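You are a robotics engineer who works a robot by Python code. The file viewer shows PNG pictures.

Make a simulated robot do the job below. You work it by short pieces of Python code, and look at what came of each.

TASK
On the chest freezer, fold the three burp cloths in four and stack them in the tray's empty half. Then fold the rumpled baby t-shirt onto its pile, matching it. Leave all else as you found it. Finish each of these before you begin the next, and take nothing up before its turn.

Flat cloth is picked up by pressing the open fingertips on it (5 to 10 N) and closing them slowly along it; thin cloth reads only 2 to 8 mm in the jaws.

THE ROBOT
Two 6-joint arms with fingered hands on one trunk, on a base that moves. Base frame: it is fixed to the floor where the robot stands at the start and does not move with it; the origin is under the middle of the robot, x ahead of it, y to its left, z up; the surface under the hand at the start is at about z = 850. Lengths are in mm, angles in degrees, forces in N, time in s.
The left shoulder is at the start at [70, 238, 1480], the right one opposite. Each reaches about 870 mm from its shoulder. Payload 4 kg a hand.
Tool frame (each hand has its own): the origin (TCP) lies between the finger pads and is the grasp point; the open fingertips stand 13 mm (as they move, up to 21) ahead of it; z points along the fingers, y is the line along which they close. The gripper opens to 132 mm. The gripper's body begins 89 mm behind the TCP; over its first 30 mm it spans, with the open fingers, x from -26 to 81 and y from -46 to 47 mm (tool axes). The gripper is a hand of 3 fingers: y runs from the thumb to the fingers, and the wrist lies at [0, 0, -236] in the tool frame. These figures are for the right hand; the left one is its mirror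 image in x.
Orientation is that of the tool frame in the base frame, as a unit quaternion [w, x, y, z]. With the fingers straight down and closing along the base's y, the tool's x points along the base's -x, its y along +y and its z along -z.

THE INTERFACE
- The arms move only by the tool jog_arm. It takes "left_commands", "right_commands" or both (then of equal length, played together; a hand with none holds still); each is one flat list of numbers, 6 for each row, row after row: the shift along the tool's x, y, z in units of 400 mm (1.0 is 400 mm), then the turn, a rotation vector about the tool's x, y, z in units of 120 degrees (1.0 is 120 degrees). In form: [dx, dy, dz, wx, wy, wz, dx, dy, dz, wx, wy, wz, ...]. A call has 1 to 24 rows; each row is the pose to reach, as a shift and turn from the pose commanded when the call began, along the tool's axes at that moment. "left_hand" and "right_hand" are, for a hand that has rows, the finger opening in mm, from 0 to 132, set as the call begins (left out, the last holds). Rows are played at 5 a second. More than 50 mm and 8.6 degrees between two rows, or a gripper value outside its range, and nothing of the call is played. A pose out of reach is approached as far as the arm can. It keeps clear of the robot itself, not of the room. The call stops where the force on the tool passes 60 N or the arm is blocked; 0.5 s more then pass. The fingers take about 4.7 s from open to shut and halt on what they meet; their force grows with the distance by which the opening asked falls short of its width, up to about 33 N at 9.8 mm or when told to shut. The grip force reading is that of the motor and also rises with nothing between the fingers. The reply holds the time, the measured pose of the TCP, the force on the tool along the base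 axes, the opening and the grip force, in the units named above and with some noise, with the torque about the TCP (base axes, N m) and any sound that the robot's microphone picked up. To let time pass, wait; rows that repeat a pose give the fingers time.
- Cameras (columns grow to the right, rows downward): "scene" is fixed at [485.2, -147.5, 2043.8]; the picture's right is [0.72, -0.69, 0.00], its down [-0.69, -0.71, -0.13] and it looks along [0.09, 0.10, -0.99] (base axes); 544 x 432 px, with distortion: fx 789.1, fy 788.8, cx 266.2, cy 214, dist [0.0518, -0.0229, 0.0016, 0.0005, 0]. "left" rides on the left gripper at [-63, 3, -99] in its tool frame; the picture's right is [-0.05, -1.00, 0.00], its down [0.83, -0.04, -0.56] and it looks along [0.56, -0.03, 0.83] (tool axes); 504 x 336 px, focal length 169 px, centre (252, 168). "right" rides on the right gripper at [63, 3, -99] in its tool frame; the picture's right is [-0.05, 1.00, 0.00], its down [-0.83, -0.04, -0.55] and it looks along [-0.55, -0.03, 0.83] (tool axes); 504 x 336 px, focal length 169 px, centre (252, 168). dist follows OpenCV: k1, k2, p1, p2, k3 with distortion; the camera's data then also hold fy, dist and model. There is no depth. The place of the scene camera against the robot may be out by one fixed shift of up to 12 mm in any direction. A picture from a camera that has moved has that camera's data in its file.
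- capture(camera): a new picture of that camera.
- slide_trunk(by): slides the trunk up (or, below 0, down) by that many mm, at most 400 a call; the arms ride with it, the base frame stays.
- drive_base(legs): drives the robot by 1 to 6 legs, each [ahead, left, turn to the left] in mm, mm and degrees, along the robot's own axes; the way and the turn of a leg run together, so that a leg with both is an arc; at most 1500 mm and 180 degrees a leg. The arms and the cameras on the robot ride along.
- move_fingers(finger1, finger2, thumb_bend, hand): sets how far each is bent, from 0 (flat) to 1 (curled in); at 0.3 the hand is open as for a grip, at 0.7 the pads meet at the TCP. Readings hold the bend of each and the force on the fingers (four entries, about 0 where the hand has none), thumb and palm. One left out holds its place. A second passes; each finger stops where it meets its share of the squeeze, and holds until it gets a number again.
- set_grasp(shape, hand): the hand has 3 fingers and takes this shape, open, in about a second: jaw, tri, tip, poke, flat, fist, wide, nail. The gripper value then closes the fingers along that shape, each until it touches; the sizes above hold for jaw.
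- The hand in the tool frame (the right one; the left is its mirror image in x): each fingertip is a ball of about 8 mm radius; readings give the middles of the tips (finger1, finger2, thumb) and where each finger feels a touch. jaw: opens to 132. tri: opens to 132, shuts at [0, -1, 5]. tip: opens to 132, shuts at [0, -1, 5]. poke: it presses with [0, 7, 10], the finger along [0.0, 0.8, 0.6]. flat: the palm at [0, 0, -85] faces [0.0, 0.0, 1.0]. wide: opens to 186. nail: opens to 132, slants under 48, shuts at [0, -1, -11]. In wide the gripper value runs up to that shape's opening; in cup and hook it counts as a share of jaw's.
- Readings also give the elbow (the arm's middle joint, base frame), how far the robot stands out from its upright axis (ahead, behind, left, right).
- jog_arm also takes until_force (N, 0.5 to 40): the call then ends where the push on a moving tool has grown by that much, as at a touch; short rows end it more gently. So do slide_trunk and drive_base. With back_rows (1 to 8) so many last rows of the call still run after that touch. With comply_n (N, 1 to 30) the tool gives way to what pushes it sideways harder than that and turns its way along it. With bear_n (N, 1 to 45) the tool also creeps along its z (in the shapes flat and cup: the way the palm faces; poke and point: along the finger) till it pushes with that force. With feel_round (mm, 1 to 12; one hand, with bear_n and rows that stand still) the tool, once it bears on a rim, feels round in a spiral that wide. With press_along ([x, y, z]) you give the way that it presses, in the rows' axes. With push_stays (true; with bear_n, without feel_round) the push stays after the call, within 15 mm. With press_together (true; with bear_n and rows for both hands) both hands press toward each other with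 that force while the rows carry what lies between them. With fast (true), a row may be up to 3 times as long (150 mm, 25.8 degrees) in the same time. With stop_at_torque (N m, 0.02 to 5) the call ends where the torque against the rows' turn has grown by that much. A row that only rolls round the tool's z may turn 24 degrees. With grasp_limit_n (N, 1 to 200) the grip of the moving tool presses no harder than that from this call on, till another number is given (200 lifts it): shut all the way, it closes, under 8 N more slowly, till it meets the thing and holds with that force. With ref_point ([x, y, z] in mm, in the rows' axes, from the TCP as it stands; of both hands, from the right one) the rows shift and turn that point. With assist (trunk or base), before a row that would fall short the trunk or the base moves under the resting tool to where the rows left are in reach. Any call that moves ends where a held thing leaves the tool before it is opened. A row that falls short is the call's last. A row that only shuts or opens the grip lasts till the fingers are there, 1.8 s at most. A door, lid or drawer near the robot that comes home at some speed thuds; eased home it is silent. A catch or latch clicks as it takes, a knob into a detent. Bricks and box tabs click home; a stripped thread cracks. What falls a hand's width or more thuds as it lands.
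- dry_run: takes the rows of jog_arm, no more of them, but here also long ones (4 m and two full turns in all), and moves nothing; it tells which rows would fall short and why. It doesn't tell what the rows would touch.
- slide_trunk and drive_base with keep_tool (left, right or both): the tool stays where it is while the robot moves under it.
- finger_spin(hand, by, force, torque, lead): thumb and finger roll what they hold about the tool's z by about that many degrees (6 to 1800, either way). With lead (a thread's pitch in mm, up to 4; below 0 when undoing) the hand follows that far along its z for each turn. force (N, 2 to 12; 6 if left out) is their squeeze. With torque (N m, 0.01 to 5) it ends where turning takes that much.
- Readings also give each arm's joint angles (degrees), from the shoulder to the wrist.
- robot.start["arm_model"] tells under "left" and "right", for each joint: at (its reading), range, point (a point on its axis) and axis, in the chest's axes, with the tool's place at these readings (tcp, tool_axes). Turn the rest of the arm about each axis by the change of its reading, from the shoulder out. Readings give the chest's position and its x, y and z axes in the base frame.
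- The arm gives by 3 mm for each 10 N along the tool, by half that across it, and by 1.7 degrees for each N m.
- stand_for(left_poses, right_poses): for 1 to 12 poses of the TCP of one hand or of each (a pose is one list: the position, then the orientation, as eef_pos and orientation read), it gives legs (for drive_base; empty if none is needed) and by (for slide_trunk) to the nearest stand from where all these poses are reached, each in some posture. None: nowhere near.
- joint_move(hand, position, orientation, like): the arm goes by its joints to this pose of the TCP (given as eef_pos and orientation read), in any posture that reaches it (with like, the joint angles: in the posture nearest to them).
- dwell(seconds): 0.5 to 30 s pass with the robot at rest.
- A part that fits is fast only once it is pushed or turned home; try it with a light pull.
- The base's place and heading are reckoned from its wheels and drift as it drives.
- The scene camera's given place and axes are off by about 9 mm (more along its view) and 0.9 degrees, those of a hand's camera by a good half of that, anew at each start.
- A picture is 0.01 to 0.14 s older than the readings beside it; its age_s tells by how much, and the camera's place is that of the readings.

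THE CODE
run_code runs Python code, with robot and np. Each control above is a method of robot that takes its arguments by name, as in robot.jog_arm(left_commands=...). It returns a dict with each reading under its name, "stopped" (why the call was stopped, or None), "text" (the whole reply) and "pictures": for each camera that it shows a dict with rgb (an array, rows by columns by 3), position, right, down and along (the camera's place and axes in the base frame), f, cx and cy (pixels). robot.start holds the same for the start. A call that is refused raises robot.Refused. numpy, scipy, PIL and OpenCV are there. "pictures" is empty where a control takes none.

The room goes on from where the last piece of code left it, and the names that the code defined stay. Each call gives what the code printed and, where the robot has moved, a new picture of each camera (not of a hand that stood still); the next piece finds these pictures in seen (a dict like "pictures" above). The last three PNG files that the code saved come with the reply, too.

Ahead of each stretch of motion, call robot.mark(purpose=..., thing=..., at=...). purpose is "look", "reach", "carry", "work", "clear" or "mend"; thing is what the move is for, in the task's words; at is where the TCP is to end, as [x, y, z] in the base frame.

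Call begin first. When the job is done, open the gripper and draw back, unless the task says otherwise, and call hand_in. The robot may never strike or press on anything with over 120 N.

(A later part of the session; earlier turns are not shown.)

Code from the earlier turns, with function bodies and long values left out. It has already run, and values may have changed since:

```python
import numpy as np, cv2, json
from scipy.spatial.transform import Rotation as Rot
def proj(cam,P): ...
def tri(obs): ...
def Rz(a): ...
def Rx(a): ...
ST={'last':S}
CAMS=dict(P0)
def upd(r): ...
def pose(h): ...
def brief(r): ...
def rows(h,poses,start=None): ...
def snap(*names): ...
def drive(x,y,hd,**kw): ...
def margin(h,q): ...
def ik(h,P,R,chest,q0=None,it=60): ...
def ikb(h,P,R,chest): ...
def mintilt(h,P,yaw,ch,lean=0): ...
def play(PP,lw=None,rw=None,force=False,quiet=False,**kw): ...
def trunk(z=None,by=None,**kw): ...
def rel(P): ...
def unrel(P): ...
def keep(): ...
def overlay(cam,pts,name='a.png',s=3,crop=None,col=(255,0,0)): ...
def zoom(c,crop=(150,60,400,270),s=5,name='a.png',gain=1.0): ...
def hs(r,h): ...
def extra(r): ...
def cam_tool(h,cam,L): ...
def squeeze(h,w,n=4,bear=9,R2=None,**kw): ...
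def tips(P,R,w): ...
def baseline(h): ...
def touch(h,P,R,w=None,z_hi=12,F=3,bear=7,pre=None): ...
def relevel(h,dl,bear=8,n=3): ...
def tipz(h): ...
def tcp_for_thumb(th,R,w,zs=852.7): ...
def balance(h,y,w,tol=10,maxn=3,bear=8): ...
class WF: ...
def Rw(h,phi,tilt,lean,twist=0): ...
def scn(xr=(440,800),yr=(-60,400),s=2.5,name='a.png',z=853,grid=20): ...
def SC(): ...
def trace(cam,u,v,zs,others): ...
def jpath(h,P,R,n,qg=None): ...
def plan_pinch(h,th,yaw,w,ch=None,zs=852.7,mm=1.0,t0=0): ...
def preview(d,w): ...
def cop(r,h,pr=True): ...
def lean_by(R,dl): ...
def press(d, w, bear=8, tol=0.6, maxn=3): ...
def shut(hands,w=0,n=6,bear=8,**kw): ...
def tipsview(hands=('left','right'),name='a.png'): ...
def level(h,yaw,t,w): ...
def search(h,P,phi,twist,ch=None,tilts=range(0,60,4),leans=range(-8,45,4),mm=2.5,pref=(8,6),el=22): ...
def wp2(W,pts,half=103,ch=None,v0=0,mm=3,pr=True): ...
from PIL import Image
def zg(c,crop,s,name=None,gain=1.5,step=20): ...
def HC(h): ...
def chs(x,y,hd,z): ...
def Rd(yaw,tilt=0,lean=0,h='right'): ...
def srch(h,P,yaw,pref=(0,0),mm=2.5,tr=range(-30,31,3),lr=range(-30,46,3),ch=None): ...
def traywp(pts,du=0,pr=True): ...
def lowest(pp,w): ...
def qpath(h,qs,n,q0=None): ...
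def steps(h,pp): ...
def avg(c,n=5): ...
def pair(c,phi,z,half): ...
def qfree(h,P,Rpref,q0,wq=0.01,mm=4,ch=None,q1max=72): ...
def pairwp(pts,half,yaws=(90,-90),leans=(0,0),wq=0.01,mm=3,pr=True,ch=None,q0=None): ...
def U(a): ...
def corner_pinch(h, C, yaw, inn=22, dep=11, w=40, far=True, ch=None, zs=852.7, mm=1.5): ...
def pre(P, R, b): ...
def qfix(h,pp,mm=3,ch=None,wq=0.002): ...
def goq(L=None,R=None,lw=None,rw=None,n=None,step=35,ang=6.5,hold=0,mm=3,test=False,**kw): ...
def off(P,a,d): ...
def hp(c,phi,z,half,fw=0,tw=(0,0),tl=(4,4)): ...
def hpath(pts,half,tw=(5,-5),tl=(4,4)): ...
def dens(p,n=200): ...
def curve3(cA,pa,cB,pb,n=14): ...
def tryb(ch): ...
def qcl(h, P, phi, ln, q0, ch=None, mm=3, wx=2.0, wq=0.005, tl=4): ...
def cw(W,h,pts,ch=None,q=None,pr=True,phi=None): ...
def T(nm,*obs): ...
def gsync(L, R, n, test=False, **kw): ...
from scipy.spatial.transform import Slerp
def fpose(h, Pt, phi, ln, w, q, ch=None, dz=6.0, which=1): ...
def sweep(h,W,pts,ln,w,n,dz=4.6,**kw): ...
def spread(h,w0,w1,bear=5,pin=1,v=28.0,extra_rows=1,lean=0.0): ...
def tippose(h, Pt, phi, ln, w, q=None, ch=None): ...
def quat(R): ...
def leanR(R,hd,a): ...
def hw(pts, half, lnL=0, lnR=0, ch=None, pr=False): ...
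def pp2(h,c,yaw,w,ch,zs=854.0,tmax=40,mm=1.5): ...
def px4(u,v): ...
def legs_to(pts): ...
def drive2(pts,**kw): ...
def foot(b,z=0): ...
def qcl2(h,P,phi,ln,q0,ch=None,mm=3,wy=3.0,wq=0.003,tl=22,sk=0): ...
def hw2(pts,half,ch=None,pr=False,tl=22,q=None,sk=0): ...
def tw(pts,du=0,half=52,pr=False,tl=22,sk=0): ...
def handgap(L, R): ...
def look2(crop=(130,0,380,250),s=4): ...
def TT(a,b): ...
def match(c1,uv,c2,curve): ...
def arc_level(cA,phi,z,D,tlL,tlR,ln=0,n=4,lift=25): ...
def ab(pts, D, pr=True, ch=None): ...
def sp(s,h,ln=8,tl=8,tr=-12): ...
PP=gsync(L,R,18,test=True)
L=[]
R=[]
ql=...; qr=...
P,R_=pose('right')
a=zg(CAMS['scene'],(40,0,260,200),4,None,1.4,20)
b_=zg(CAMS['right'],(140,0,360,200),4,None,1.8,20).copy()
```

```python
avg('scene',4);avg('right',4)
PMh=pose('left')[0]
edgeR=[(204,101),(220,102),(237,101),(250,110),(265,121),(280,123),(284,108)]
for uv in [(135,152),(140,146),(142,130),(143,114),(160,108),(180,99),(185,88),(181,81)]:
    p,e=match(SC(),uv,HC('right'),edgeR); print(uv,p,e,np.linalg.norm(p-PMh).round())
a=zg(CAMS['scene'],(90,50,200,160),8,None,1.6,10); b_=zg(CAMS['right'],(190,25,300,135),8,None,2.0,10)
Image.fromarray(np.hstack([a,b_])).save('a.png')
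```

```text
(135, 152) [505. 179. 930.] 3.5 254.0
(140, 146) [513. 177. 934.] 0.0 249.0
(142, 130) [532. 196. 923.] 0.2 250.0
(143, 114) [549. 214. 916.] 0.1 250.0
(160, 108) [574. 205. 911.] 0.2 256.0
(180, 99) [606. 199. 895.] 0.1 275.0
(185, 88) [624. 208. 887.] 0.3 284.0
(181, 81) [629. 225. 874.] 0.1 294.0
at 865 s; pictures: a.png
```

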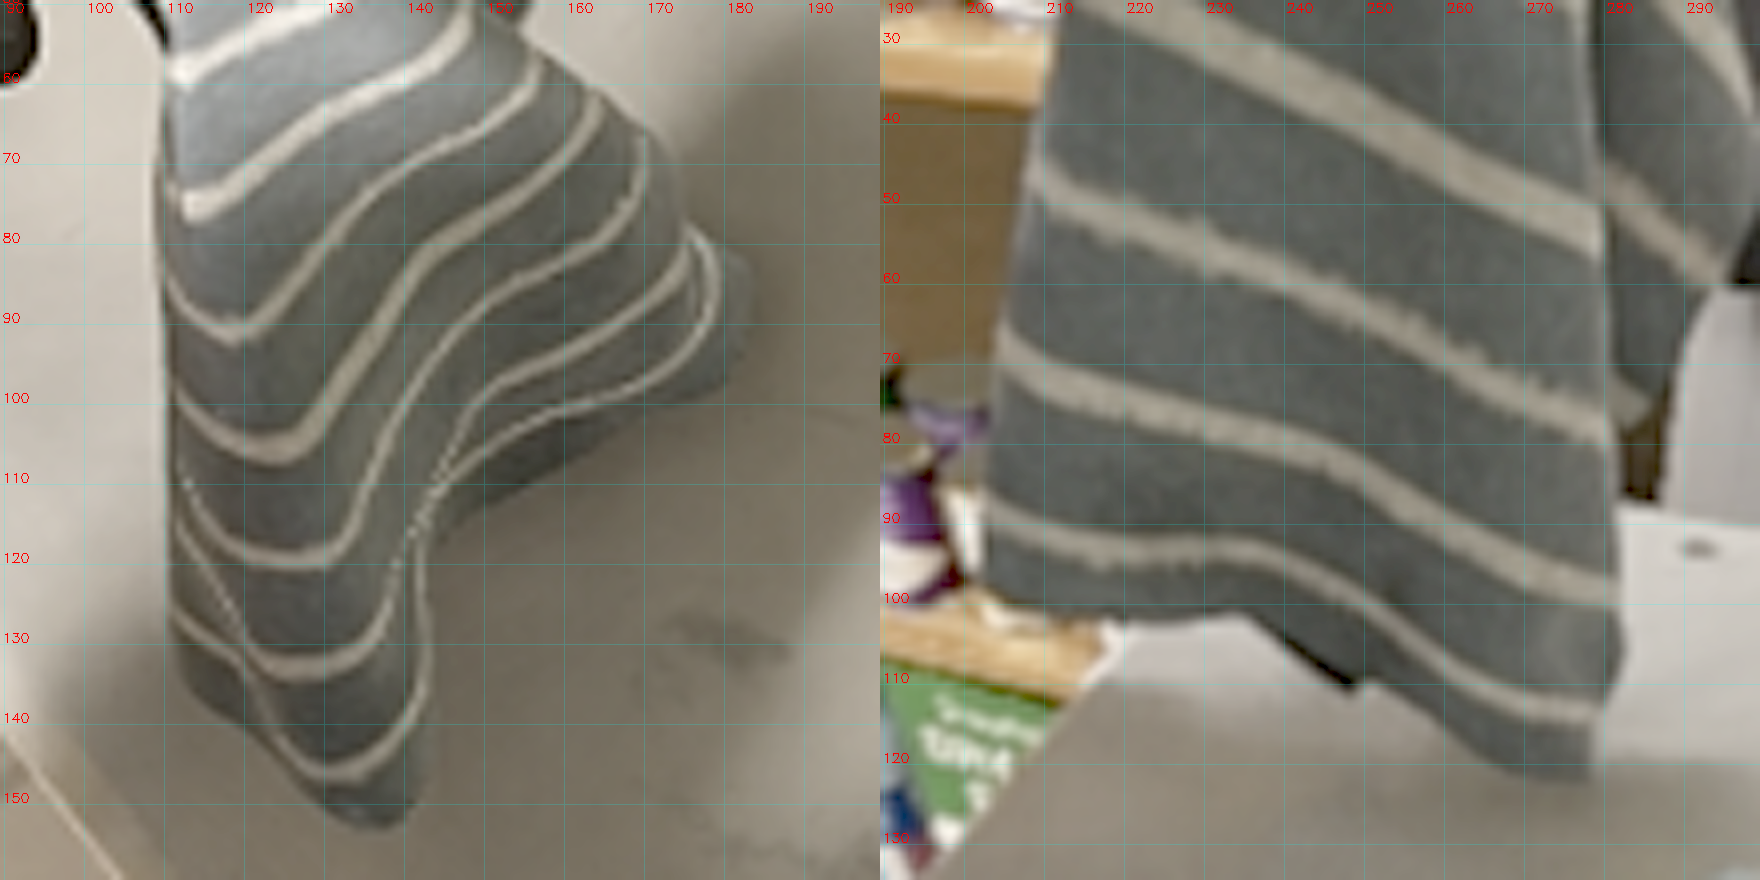

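```python
tip=np.array([513,177,932.]); xr=(pose('left')[0]-tip); xr/=np.linalg.norm(xr)
zr=np.array([-0.27,0.93,-0.25]); zr-=xr*(zr@xr); zr/=np.linalg.norm(zr); Rp=np.c_[xr,np.cross(zr,xr),zr]
G=tip+xr*27+zr*18+Rp[:,1]*3
q,p,RG,dev=qfree('right',G,Rp,ST['last']['right_joint angles']); print(G.round(),p.round(),q.round(),dev,RG.round(2))
robot.mark(purpose='reach',thing='blue burp cloth: middle of the opposite edge',at=[float(x) for x in G])
goq(R=[(G-RG[:,2]*100,RG),(G-RG[:,2]*45,RG)],rw=60)
avg('scene',3);avg('right',3)
a=zg(CAMS['scene'],(90,70,210,190),7,None,1.4,10); b_=zg(CAMS['right'],(190,80,370,200),7,None,1.8,10).copy()
for P in [G]+list(tips(G,RG,56)):
    u,v=proj(HC('right'),P); cv2.circle(b_,(int((u-190+.5)*7),int((v-80+.5)*7)),5,(255,0,0),-1)
Image.fromarray(np.hstack([a,b_])).save('a.png')
```

```text
[517. 204. 950.] [520. 196. 953.] [ 34. -13.   0.  23.  70. -75. -10.] 5.506478827504914 [[ 0.24  0.9  -0.36]
 [ 0.34  0.27  0.9 ]
 [ 0.91 -0.33 -0.24]]
right dev max 1 end 1 (np.float64(35.7), np.float64(6.3))
NOTE ["right joints allow a turn about the tool's z of: [170.0, -160.0]"]
t 866.9 stopped None
  left [570.6, 265.7, 1159.6] F [0.2, 0.0, 0.3] w 1.9 gf 14.4 q [25.0, 3.5, 0.0, 111.4, 21.2, -112.4, 47.5]
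  right [534.3, 163.3, 962.0] F [0.7, 1.6, 0.7] w 59.1 gf 0.0 q [30.0, -10.4, 0.0, 33.1, 70.0, -81.1, -4.8]
at 867 s; pictures: scene, right
```

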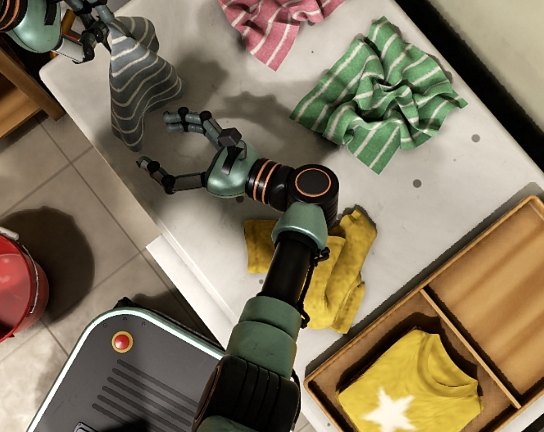

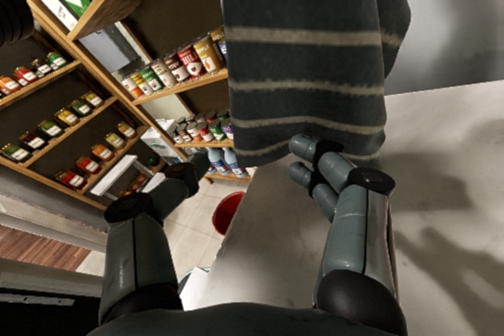

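View /workdir/runs/start0/a.png

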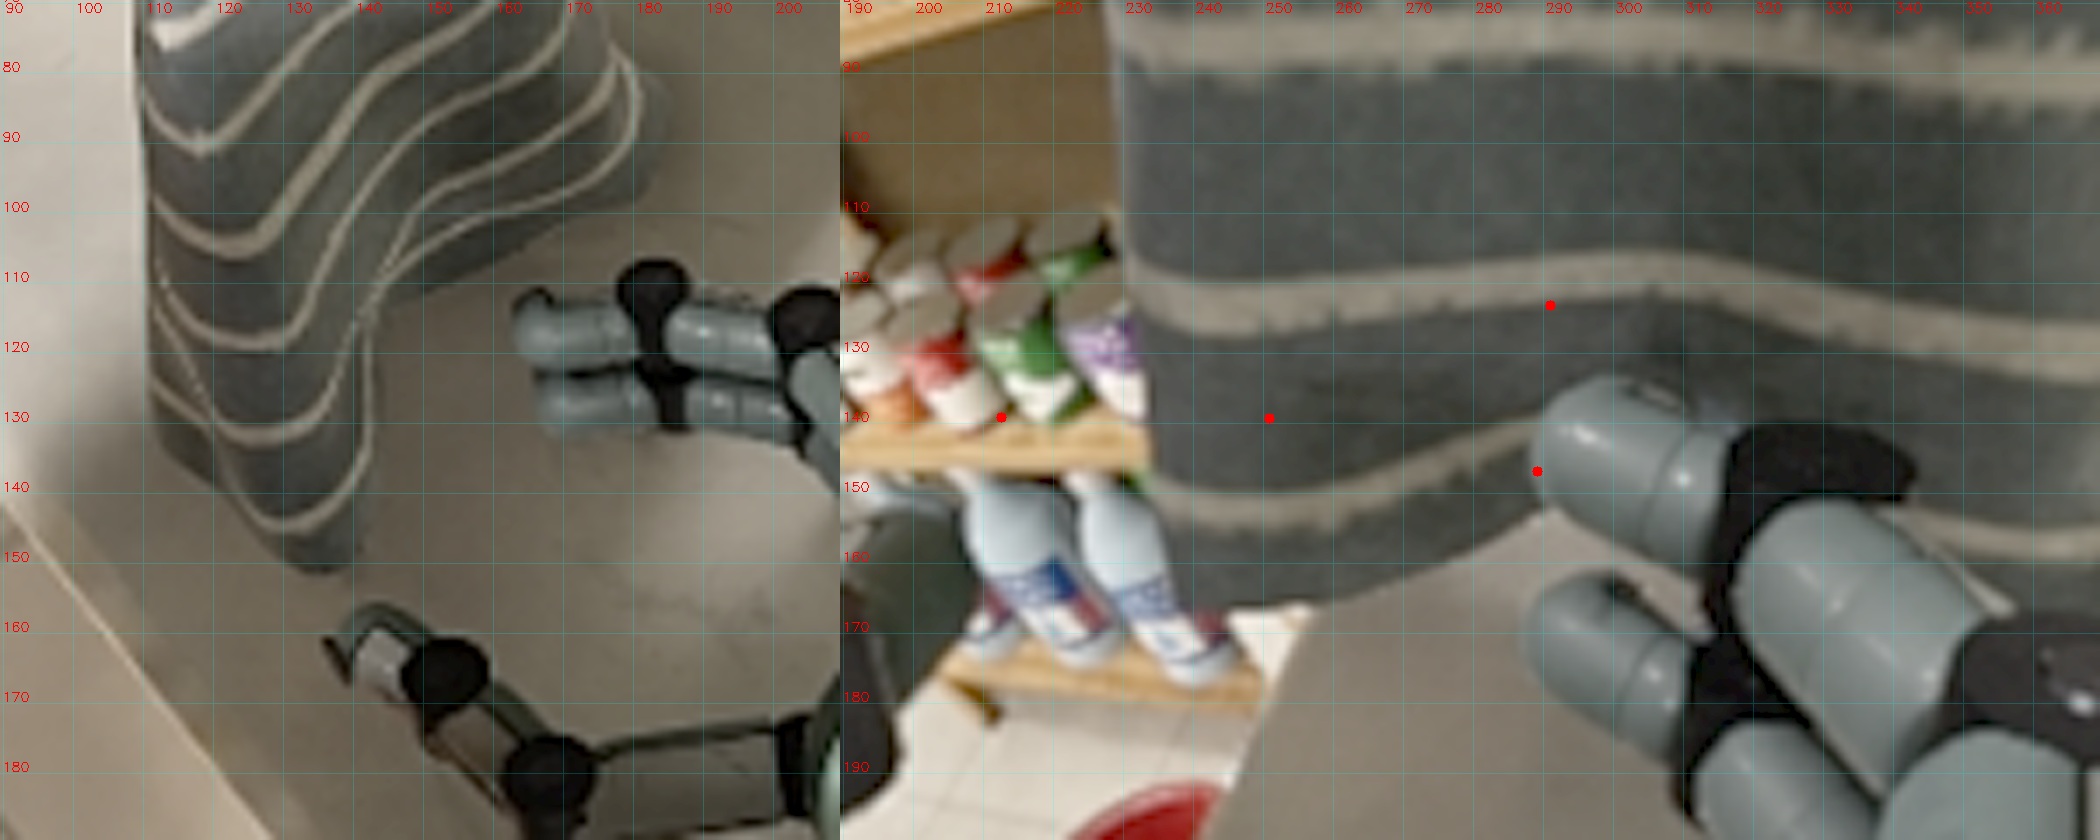

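```python
ql,p,r_=qcl2('left',np.array([580,235,1160.]),75,8,ST['last']['left_joint angles'],tl=18); print(p.round(),ql.round(),r_[:,2].round(2))
qr,p2,r2=qcl2('right',np.array([562,85,972.]),12,-8,ST['last']['right_joint angles'],tl=74); print(p2.round(),qr.round(),r2[:,2].round(2))
robot.mark(purpose='reach',thing='blue burp cloth: middle of the opposite edge',at=[545,165,950])
goq(L=[(p,r_)],R=[(p2,r2)],n=7)
r=upd(robot.dwell(seconds=1.5))
avg('scene',3);avg('right',3)
a=zg(CAMS['scene'],(100,50,220,170),7,None,1.4,10); b_=zg(CAMS['right'],(190,60,370,180),7,None,1.8,10).copy()
Image.fromarray(np.hstack([a,b_])).save('a.png')
```

```text
[ 580.  236. 1160.] [  24.   -9.    0.  112.    3. -112.   61.] [ 0.44 -0.08 -0.9 ]
[562.  85. 972.] [ 17.  -3.   0.  58.  73. -82.  -4.] [-0.24  0.93 -0.27]
NOTE ["left joints allow a turn about the tool's z of: [230.0, -110.0]", "right joints allow a turn about the tool's z of: [170.0, -160.0]"]
t 869.5 stopped None
  left [580.0, 234.5, 1159.9] F [0.1, 0.3, 0.0] w 1.9 gf 15.3 q [24.3, -8.8, 0.0, 112.6, 3.2, -113.0, 60.9]
  right [561.9, 85.0, 970.8] F [0.6, 1.9, 0.2] w 59.1 gf 0.2 q [16.6, -3.1, 0.0, 59.0, 72.9, -82.2, -4.1]
at 871 s; pictures: scene, right, left
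```

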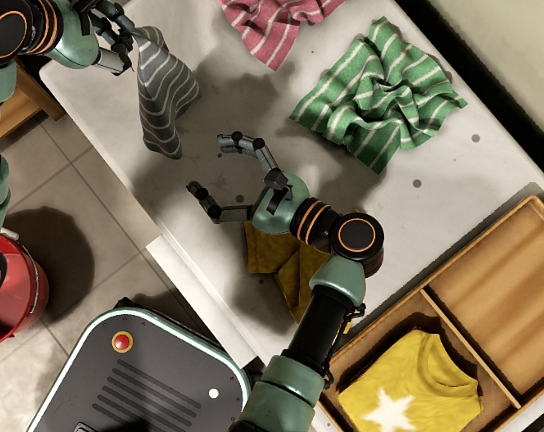

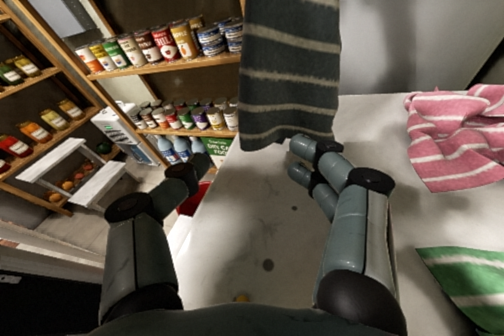

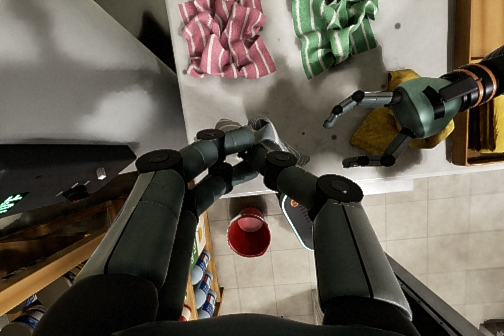

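```python
a=zg(CAMS['scene'],(120,60,220,170),8,None,1.5,10); b_=zg(CAMS['right'],(220,60,350,170),8,None,2.0,10).copy()
Image.fromarray(np.hstack([a,b_])).save('b.png')
```

```text
at 871 s; pictures: b.png
```

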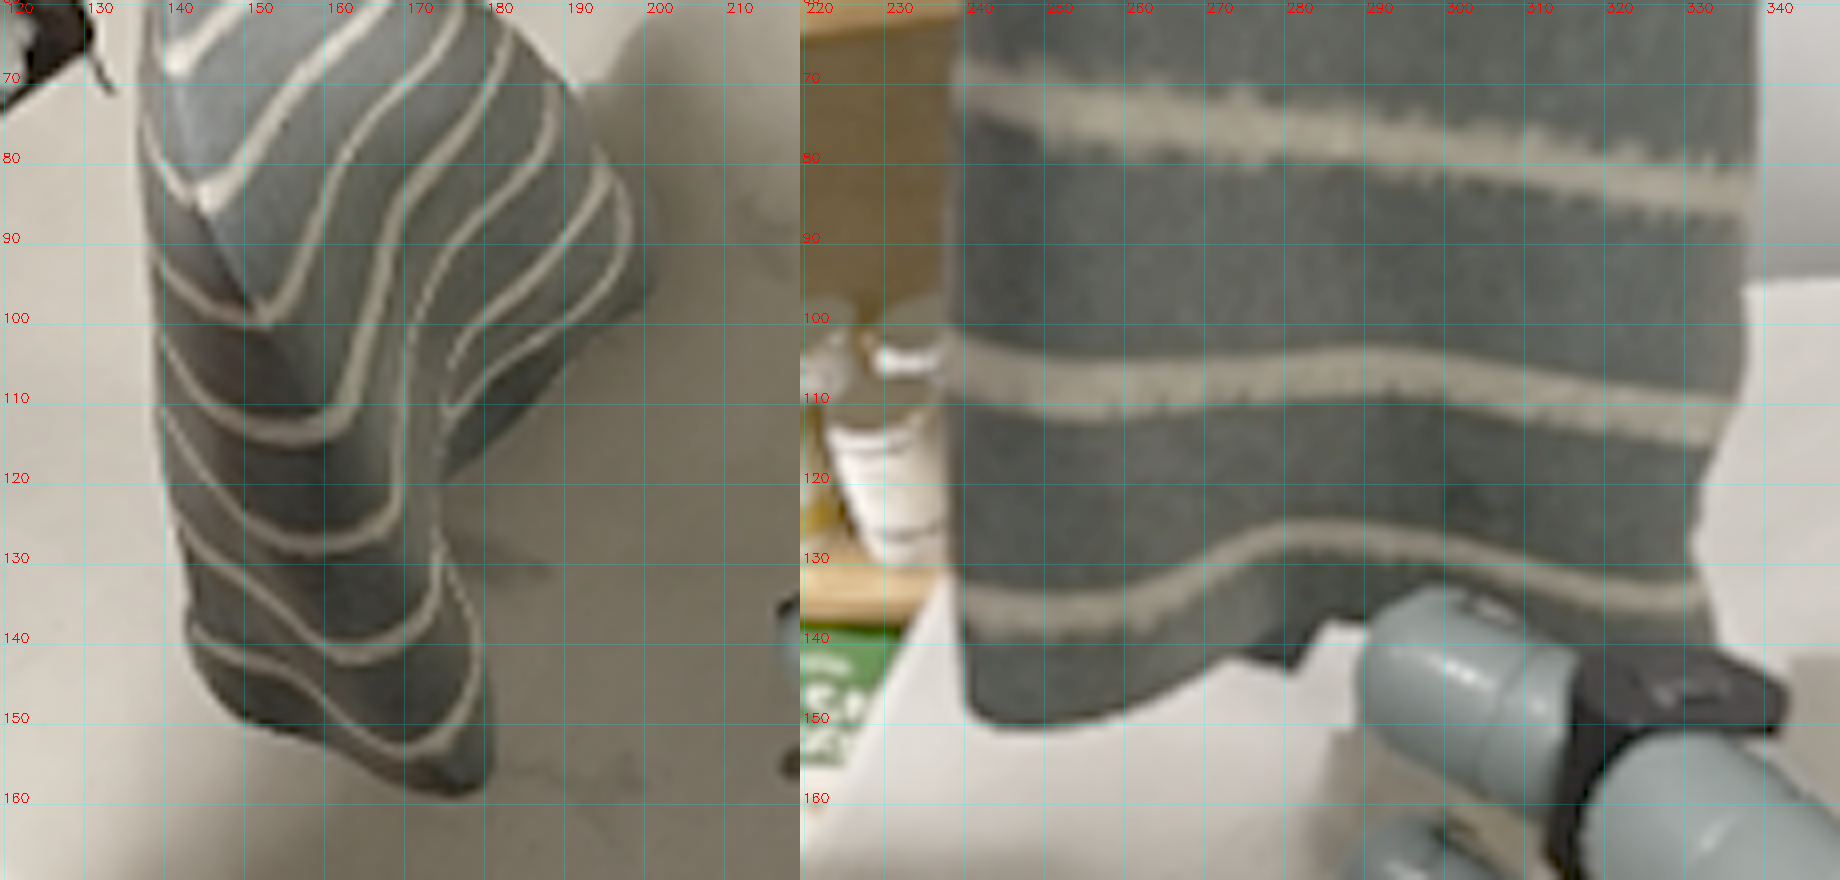

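```python
PMh=pose('left')[0]
s9=[(239,135),(245,137),(255,137),(265,134),(275,128.5),(285,126.5),(295,127),(310,131),(322,134),(332,134)]
prev=None;arc=0
for uv in [(168,153),(174,152.5),(178,146),(179,138),(175,128),(174.5,115),(180,107),(190,100),(197,93),(198,87)]:
    p,e=match(SC(),uv,HC('right'),s9); 
    if prev is not None: arc+=np.linalg.norm(p-prev)
    prev=p; print(uv,p,e,'d',np.linalg.norm(p-PMh).round(),'arc',round(arc))
print(tri([(SC(),179,158),(HC('right'),246,150.5)]))
```

```text
(168, 153) [535. 138. 953.] 1.4 d 233.0 arc 0
(174, 152.5) [540. 130. 960.] 0.0 d 229.0 arc 12
(178, 146) [551. 135. 953.] 0.0 d 231.0 arc 26
(179, 138) [560. 143. 949.] 0.1 d 231.0 arc 38
(175, 128) [566. 160. 942.] 0.2 d 231.0 arc 58
(174.5, 115) [580. 177. 932.] 0.0 d 235.0 arc 82
(180, 107) [595. 182. 925.] 0.1 d 241.0 arc 99
(190, 100) [613. 181. 919.] 0.1 d 249.0 arc 118
(197, 93) [628. 183. 914.] 0.1 d 256.0 arc 134
(198, 87) [635. 191. 907.] 1.7 d 262.0 arc 147
(array([542.37665639, 124.62794788, 943.92713254]), [2.167691250433916, 2.1676912504340318])
at 871 s; pictures: none, as the robot has not moved
```

```python
tip=np.array([544,128,944.]); xr=(pose('left')[0]-tip); xr/=np.linalg.norm(xr)
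zr=np.array([-0.27,0.93,-0.25]); zr-=xr*(zr@xr); zr/=np.linalg.norm(zr); Rp=np.c_[xr,np.cross(zr,xr),zr]
Rp=Rot.from_rotvec(Rp[:,1]*np.radians(8)).as_matrix()@Rp; print(Rp.round(2))
G=tip+xr*26+zr*24+Rp[:,1]*4
q,p,RG,dev=qfree('right',G,Rp,ST['last']['right_joint angles']); print(G.round(),p.round(),q.round(),dev)
robot.mark(purpose='reach',thing='blue burp cloth: middle of the opposite edge',at=[float(x) for x in G])
goq(R=[(G-RG[:,2]*45,RG),(G,RG)],rw=60,step=20)
snap('scene','right')
a=zg(CAMS['scene'],(120,80,240,200),7,None,1.4,10); b_=zg(CAMS['right'],(190,100,310,220),7,None,1.8,10).copy()
Image.fromarray(np.hstack([a,b_])).save('a.png')
```

```text
[[ 0.19  0.94 -0.27]
 [ 0.31  0.2   0.93]
 [ 0.93 -0.26 -0.26]]
[545. 161. 957.] [545. 161. 957.] [ 32. -10.   0.  28.  72. -78. -11.] 4.477344380223217
NOTE ["right joints allow a turn about the tool's z of: [180.0, -160.0]"]
t 873.3 stopped None
  left [580.4, 235.0, 1160.2] F [0.6, 0.1, 0.1] w 1.9 gf 14.6 q [24.4, -8.8, 0.0, 112.6, 3.3, -113.1, 60.9]
  right [544.0, 160.6, 957.2] F [0.7, 1.7, 0.5] w 59.1 gf 0.0 q [29.8, -9.8, 0.0, 32.8, 71.0, -79.0, -8.8]
at 874 s; pictures: scene, right, a.png
```

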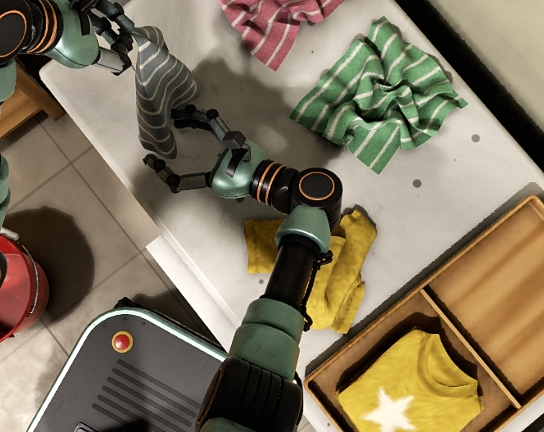

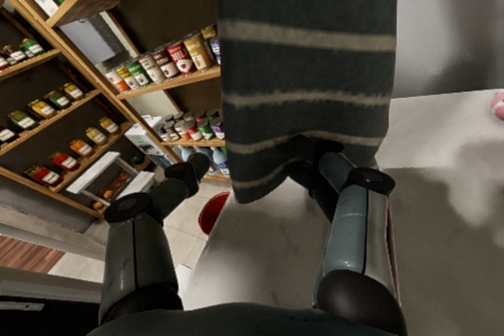

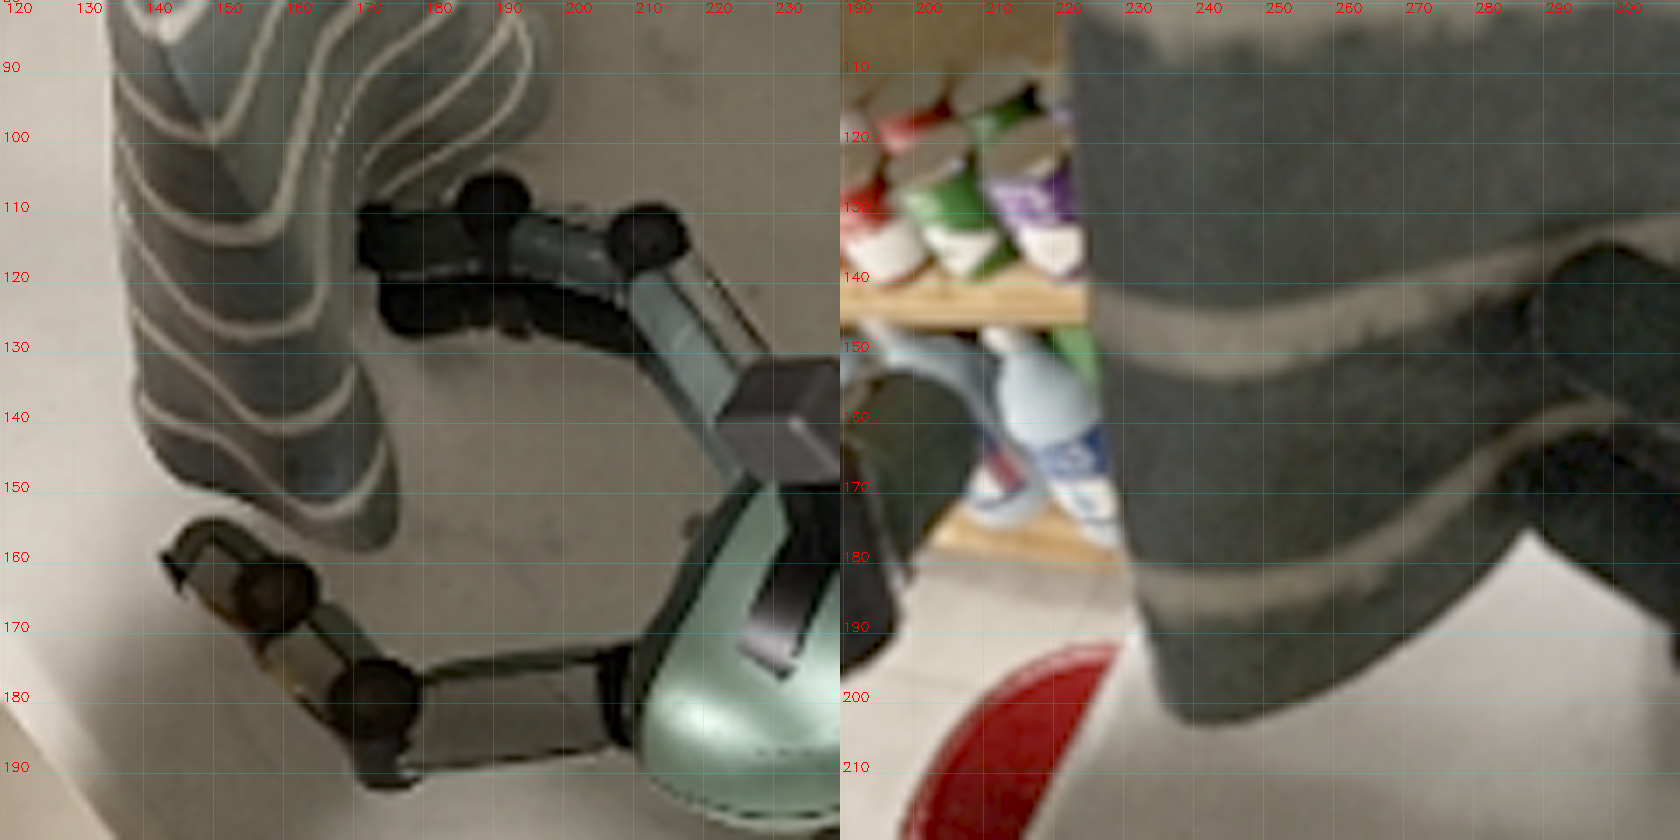

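```python
P,R_=pose('right')
pp=[(P+(R_[:,0]*4-R_[:,1]*3)*min(1,(i+1)/3),R_) for i in range(11)]
r=upd(robot.jog_arm(right_commands=rows('right',pp),right_hand=0.0,grasp_limit_n=15)); brief(r)
r=upd(robot.dwell(seconds=0.6)); brief(r)
avg('scene',2);avg('right',2)
a=zg(CAMS['scene'],(120,80,240,200),7,None,1.4,10); b_=zg(CAMS['right'],(190,100,310,220),7,None,1.8,10).copy()
Image.fromarray(np.hstack([a,b_])).save('a.png'); print(np.linalg.norm(pose('left')[0]-pose('right')[0]))
```

```text
t 877.5 stopped None
  left [580.3, 234.9, 1160.2] F [0.5, -0.1, 0.0] w 1.9 gf 14.8 q [24.4, -8.8, 0.0, 112.6, 3.2, -113.1, 60.9]
  right [542.3, 161.4, 962.2] F [0.8, 1.6, 0.5] w 0.0 gf 13.2 q [28.2, -10.1, 0.0, 36.4, 70.3, -79.6, -6.9]
t 878.2 stopped None
  left [580.2, 234.9, 1160.2] F [0.3, -0.1, 0.0] w 1.9 gf 15.0 q [24.4, -8.8, 0.0, 112.6, 3.2, -113.1, 60.9]
  right [542.3, 161.4, 962.2] F [0.9, 2.0, 0.7] w 0.0 gf 14.9 q [28.2, -10.1, 0.0, 36.4, 70.3, -79.6, -6.9]
214.5755344861105
at 879 s; pictures: scene, right, a.png
```

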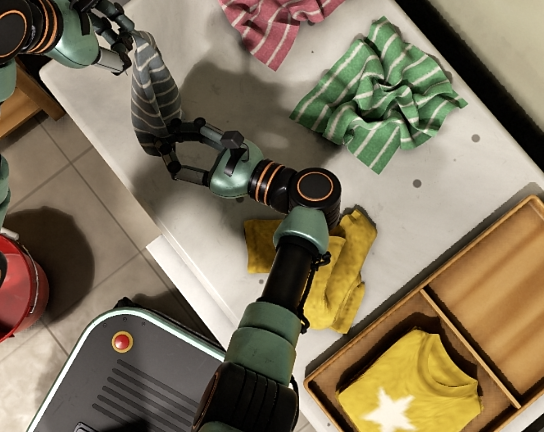

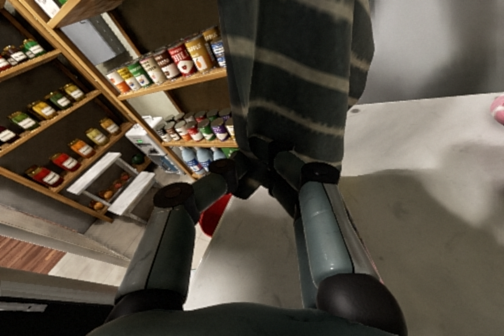

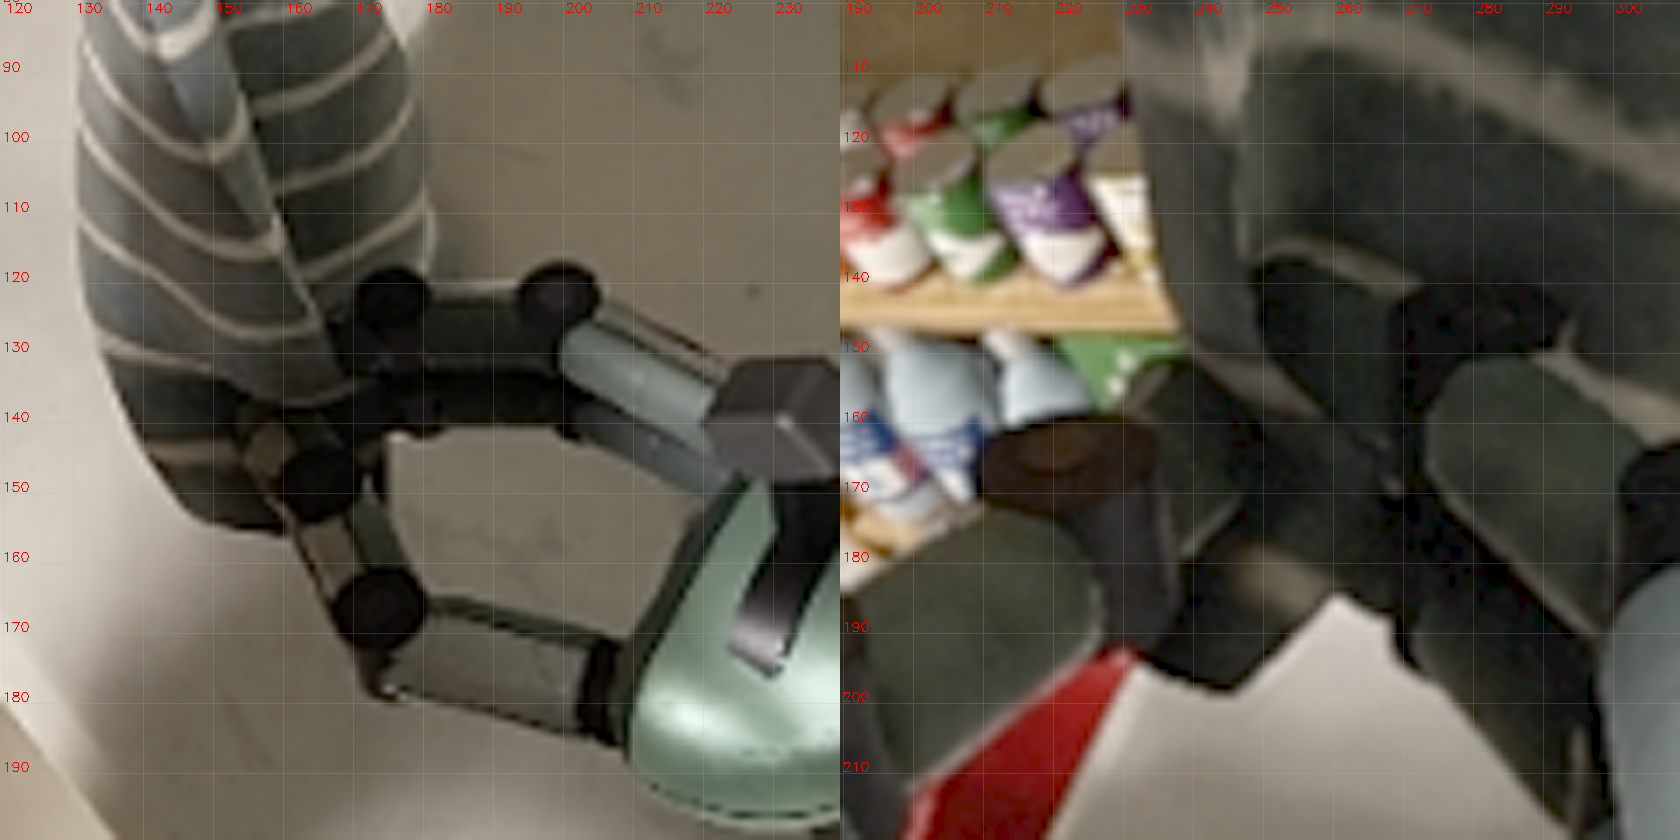

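```python
def level2(c1,phi,D,tlL,tlR,dphiL=0,ln=5,n=4,lift=15):
    PA,RA=pose('left'); PB,RB=pose('right'); d0=PA-PB; c0=(PA+PB)/2; D0=np.linalg.norm(d0)
    az0=np.degrees(np.arctan2(d0[1],d0[0])); el0=np.degrees(np.arcsin(d0[2]/D0)); c1=np.array(c1,float)
    ql=np.array(ST['last']['left_joint angles']); qr=np.array(ST['last']['right_joint angles']); L=[];R=[]
    RA1=Rw('left',phi,tlL,ln)@Rz(-dphiL); RB1=Rw('right',phi,tlR,ln)
    sa=Slerp([0,1],Rot.from_matrix([RA,RA1])); sb=Slerp([0,1],Rot.from_matrix([RB,RB1]))
    for t in np.arange(1,n+1)/n:
        az=az0+(phi+90-az0)*t; el=el0*(1-t); Dd=D0+(D-D0)*t-3*np.sin(np.pi*t); c=c0+(c1-c0)*t+[0,0,lift*np.sin(np.pi*t)]
        d=np.r_[U(az)[:2]*np.cos(np.radians(el)),np.sin(np.radians(el))]*Dd/2
        ql,p,r_,e1=qfree('left',c+d,sa(t).as_matrix(),ql); L.append((c+d,r_))
        qr,p2,r2,e2=qfree('right',c-d,sb(t).as_matrix(),qr); R.append((c-d,r2))
        print(p.round(),ql.round().astype(int).tolist(),round(e1),(Rz(-phi)@r_[:,2]).round(2),'|',p2.round(),qr.round().astype(int).tolist(),round(e2),(Rz(-phi)@r2[:,2]).round(2))
    return L,R
b=ST['last']['robot x, y, heading']
c1=np.r_[np.array(b[:2])+U(b[2])[:2]*560+U(b[2]+90)[:2]*5,1050]
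L,R=level2(c1,b[2],215,8,6,dphiL=40)
PP=gsync(L,R,16,test=True)
```

```text
[ 596.  235. 1151.] [27, -8, 0, 106, 5, -111, 57] 3 [ 0.36 -0.21 -0.91] | [558. 105. 987.] [24, -7, 0, 57, 57, -91, 6] 7 [-0.14  0.89 -0.44]
[ 601.  230. 1129.] [28, -8, 0, 100, 4, -111, 53] 3 [ 0.29 -0.21 -0.93] | [ 585.   55. 1012.] [22, -7, 0, 76, 40, -100, 14] 6 [-0.09  0.71 -0.69]
[ 599.  216. 1094.] [29, -9, 0, 92, 5, -111, 50] 4 [ 0.17 -0.23 -0.96] | [ 619.   13. 1033.] [26, -8, 0, 82, 24, -108, 13] 7 [-0.04  0.49 -0.87]
[ 593.  189. 1050.] [31, -9, 0, 81, 9, -111, 47] 10 [-0.   -0.29 -0.96] | [ 656.  -16. 1050.] [31, -9, 0, 80, 9, -111, 7] 11 [-0.01  0.28 -0.96]
dist [214, 214, 213, 213, 213, 212, 212, 212, 212, 212, 212, 213, 213, 213, 214, 215] (np.float64(13.3), np.float64(3.1)) (np.float64(18.4), np.float64(5.3)) low 1033 942
at 879 s; pictures: none, as the robot has not moved
```

```python
robot.mark(purpose='work',thing='blue burp cloth: first fold',at=[650,105,1030])
drive(88,-80,29)
b=ST['last']['robot x, y, heading']
c1=np.r_[np.array(b[:2])+U(b[2])[:2]*585+U(b[2]+90)[:2]*0,1030]
L,R=level2(c1,b[2],215,8,6,dphiL=40)
r=gsync(L,R,16)
look2((110,0,400,290),3)
```

```text
t 880.0 stopped None
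  left [503.3, 331.6, 1160.2] F [-0.2, -0.1, 0.0] w 1.9 gf 15.1 q [24.4, -8.8, 0.0, 112.6, 3.3, -113.0, 60.9]
  right [481.4, 252.0, 962.3] F [0.4, 2.1, 0.5] w 0.0 gf 14.7 q [28.2, -10.1, 0.0, 36.4, 70.3, -79.6, -6.9]
[85.9, -73.9, 28.8] [89.8, -74.6, 1440.2]
[ 524.  338. 1146.] [28, -8, 0, 104, 4, -111, 57] 2 [ 0.34 -0.2  -0.92] | [514. 203. 982.] [25, -8, 0, 55, 56, -90, 5] 6 [-0.13  0.88 -0.45]
[ 535.  337. 1119.] [31, -8, 0, 94, 3, -111, 53] 0 [ 0.24 -0.18 -0.95] | [ 556.  162. 1002.] [24, -7, 0, 72, 38, -98, 13] 4 [-0.08  0.7  -0.71]
[ 541.  326. 1079.] [32, -9, 0, 86, 2, -108, 49] 1 [ 0.15 -0.19 -0.97] | [ 603.  132. 1018.] [28, -8, 0, 76, 21, -104, 11] 5 [-0.03  0.46 -0.89]
[ 547.  302. 1030.] [34, -10, 0, 73, 5, -105, 46] 6 [ 0.03 -0.23 -0.97] | [ 650.  114. 1030.] [35, -10, 0, 71, 5, -105, 6] 9 [-0.    0.23 -0.97]
dist [214, 214, 213, 213, 212, 212, 211, 211, 212, 212, 212, 213, 213, 214, 214, 215] (np.float64(13.9), np.float64(2.3)) (np.float64(18.5), np.float64(5.6)) low 1013 942
NOTE ["left joints allow a turn about the tool's z of: [210.0, -120.0]", "right joints allow a turn about the tool's z of: [160.0, -170.0]"]
t 884.1 stopped None
  left [546.2, 303.1, 1029.7] F [-0.3, 0.3, 0.4] w 1.9 gf 14.7 q [33.3, -10.1, 0.0, 74.4, 4.6, -105.3, 45.9]
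  right [649.6, 114.1, 1030.3] F [0.2, 0.5, -0.7] w 0.0 gf 15.2 q [34.2, -9.9, 0.0, 73.1, 5.2, -106.1, 6.3]
at 885 s; pictures: scene, right, left, a.png
```

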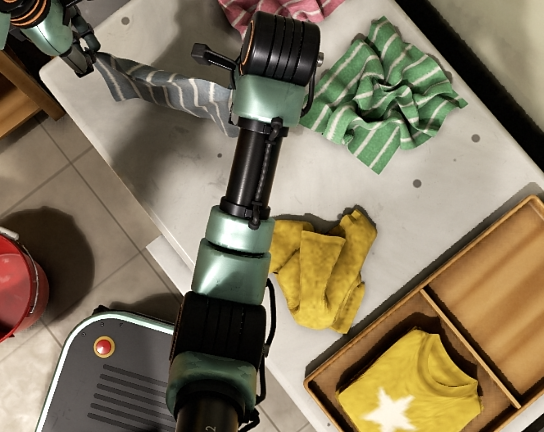

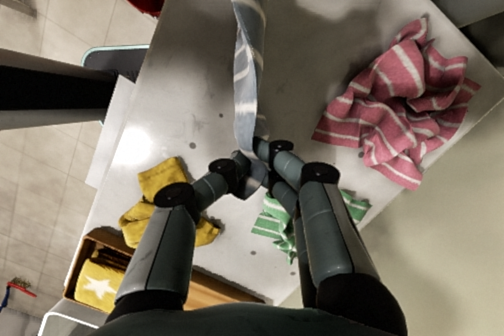

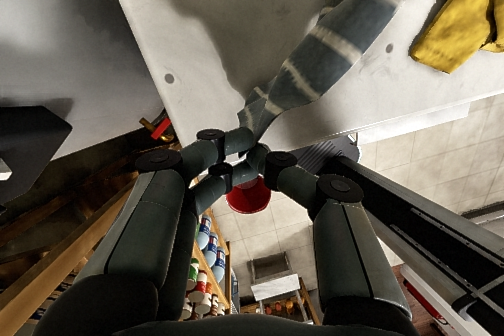

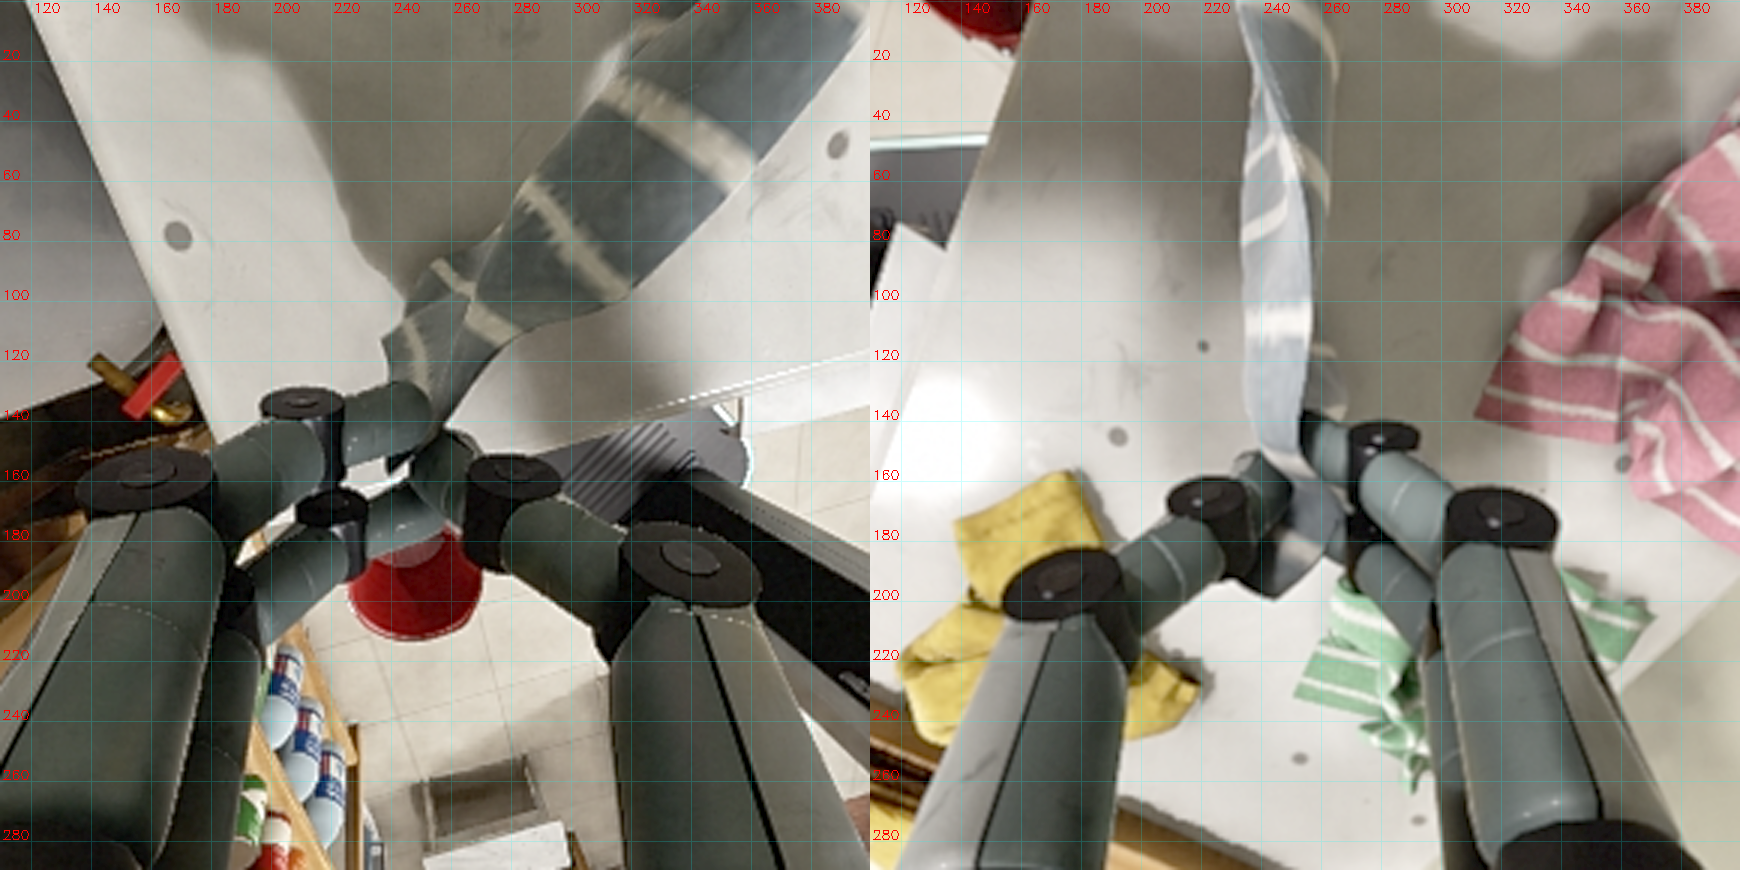

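```python
def ab2(pts,ch=None,dphiL=40,pr=True,q=None):
    # pts: (B_xy, phi, z, D, lean, tiltL, tiltR)
    ql=np.array(ST['last']['left_joint angles']); qr=np.array(ST['last']['right_joint angles']); L=[];R=[]
    for B_,phi,z,D,ln,tl,tr in pts:
        B_=np.r_[B_,z]; A=B_+np.r_[U(phi+90)[:2],0]*D
        ql,p,r_,e=qfree('left',A,Rw('left',phi,tl,ln)@Rz(-dphiL),ql,ch=ch,mm=3); qr,p2,r2=qcl2('right',B_,phi,ln,qr,ch,tl=tr); L.append((A,r_)); R.append((B_,r2))
        if pr: print(p.round(),ql.round().astype(int).tolist(),(Rz(-phi)@r_[:,2]).round(2),round(np.linalg.norm(p-A),1),'|',p2.round(),qr.round().astype(int).tolist(),(Rz(-phi)@r2[:,2]).round(2),round(lowest([(A,r_)],2)),round(lowest([(B_,r2)],0)))
    return L,R
for hd,cz in [(29,1400),(35,1400),(32,1380)]:
    ch=chs(88,-86,hd,cz); print(hd,cz)
    ab2([((568,133),-6,935,219,0,8,4),((590,130),-15,895,219,0,8,4),((590,128),-39,885,219,0,8,4),((550,80),-53,882,219,0,8,4)],ch)
```

```text
29 1400
[591. 351. 935.] [54, -7, 0, 28, 3, -83, 11] [ 0.05 -0.11 -0.99] 0.0 | [568. 133. 935.] [39, -12, 0, 49, 14, -106, 47] [-0.47  0.09 -0.88] 920 917
[647. 341. 895.] [49, -9, 0, 28, 0, -60, 3] [ 0.3   0.09 -0.95] 0.2 | [590. 130. 895.] [45, -14, 0, 34, 4, -95, 54] [-0.33 -0.07 -0.94] 880 878
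[723. 298. 889.] [41, -13, 0, 26, 17, -19, -34] [ 0.55  0.55 -0.63] 6.4 | [590. 128. 885.] [47, -14, 0, 28, 1, -91, 78] [-0.23 -0.22 -0.95] 867 868
[719. 214. 886.] [40, -14, 0, 24, 45, -30, -66] [ 0.64  0.47 -0.61] 7.9 | [550.  80. 882.] [23, -8, 0, 67, 17, -102, 86] [-0.43 -0.18 -0.89] 864 864
35 1400
[591. 351. 935.] [53, -13, 0, 28, -1, -76, 10] [ 0.15 -0.05 -0.99] 0.1 | [568. 133. 935.] [26, -9, 0, 74, 12, -107, 50] [-0.32  0.15 -0.94] 921 918
[646. 341. 895.] [47, -14, 0, 28, 1, -50, 0] [ 0.44  0.14 -0.89] 0.4 | [590. 130. 895.] [26, -9, 0, 67, 6, -98, 55] [-0.24  0.08 -0.97] 879 879
[706. 298. 900.] [43, -16, 0, 20, 39, -19, -56] [ 0.63  0.52 -0.58] 27.0 | [590. 128. 885.] [26, -9, 0, 66, 5, -97, 78] [-0.24 -0.03 -0.97] 867 870
[703. 218. 897.] [43, -18, 0, 18, 53, -28, -78] [ 0.66  0.5  -0.56] 26.9 | [550.  80. 882.] [8, -7, 0, 90, 10, -96, 91] [-0.29  0.05 -0.96] 864 866
32 1380
[591. 351. 935.] [56, -10, 0, 28, 1, -84, 11] [ 0.07 -0.09 -0.99] 0.0 | [568. 133. 935.] [30, -10, 0, 69, 16, -110, 50] [-0.4   0.17 -0.9 ] 920 917
[646. 341. 895.] [50, -13, 0, 28, -1, -61, 3] [ 0.32  0.1  -0.94] 0.2 | [590. 130. 895.] [31, -10, 0, 62, 9, -101, 55] [-0.32  0.08 -0.95] 880 878
[721. 298. 889.] [43, -14, 0, 25, 31, -23, -47] [ 0.62  0.5  -0.6 ] 8.0 | [590. 128. 885.] [31, -10, 0, 60, 8, -100, 77] [-0.31 -0.06 -0.95] 867 869
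[716. 215. 888.] [42, -15, 0, 23, 51, -33, -70] [ 0.69  0.46 -0.56] 11.3 | [550.  80. 882.] [12, -7, 0, 88, 16, -100, 89] [-0.39  0.02 -0.92] 864 866
at 885 s; pictures: none, as the robot has not moved
```

```python
L,R=ab2([((575,120),-6,1035,219,0,8,4)])
robot.mark(purpose='work',thing='blue burp cloth: smooth it over the front edge',at=[425,115,935])
r=gsync(L,R,8); print(pose('left')[0],pose('right')[0])
b=ST['last']['robot x, y, heading']
drive(-65,-86,b[2])
look2((110,0,400,290),3)
```

```text
[ 598.  338. 1035.] [55, -9, 0, 37, 2, -95, 13] [ 0.02 -0.13 -0.99] 0.0 | [ 580.  117. 1036.] [31, -14, 0, 76, 6, -116, 13] [-0.3   0.13 -0.94] 1020 1017
dist [213, 210, 208, 207, 209, 212, 216, 219] (np.float64(9.6), np.float64(5.3)) (np.float64(11.6), np.float64(4.0)) low 1014 1015
NOTE ["left joints allow a turn about the tool's z of: [180.0, -150.0]", "right joints allow a turn about the tool's z of: [150.0, -180.0]"]
t 887.3 stopped None
  left [598.2, 337.7, 1035.8] F [0.1, 0.1, 0.2] w 1.3 gf 15.3 q [53.7, -9.5, 0.0, 40.5, 1.6, -96.3, 13.4]
  right [574.8, 120.4, 1035.2] F [0.1, 0.9, -0.6] w 0.0 gf 14.9 q [27.1, -9.4, 0.0, 81.5, 20.9, -112.9, 15.3]
[ 598.2  337.7 1035.8] [ 574.8  120.4 1035.2]
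t 889.4 stopped None
  left [449.1, 325.4, 1035.5] F [0.2, 0.9, -0.1] w 1.3 gf 14.6 q [53.8, -9.6, 0.0, 40.1, 1.6, -96.0, 13.5]
  right [425.6, 108.9, 1035.5] F [0.6, 1.1, -0.8] w 0.0 gf 14.9 q [27.2, -9.4, 0.0, 81.4, 20.9, -112.9, 15.3]
[-61.8, -90.5, 28.8] [-59.9, -85.2, 1440.2]
at 890 s; pictures: scene, right, left, a.png
```

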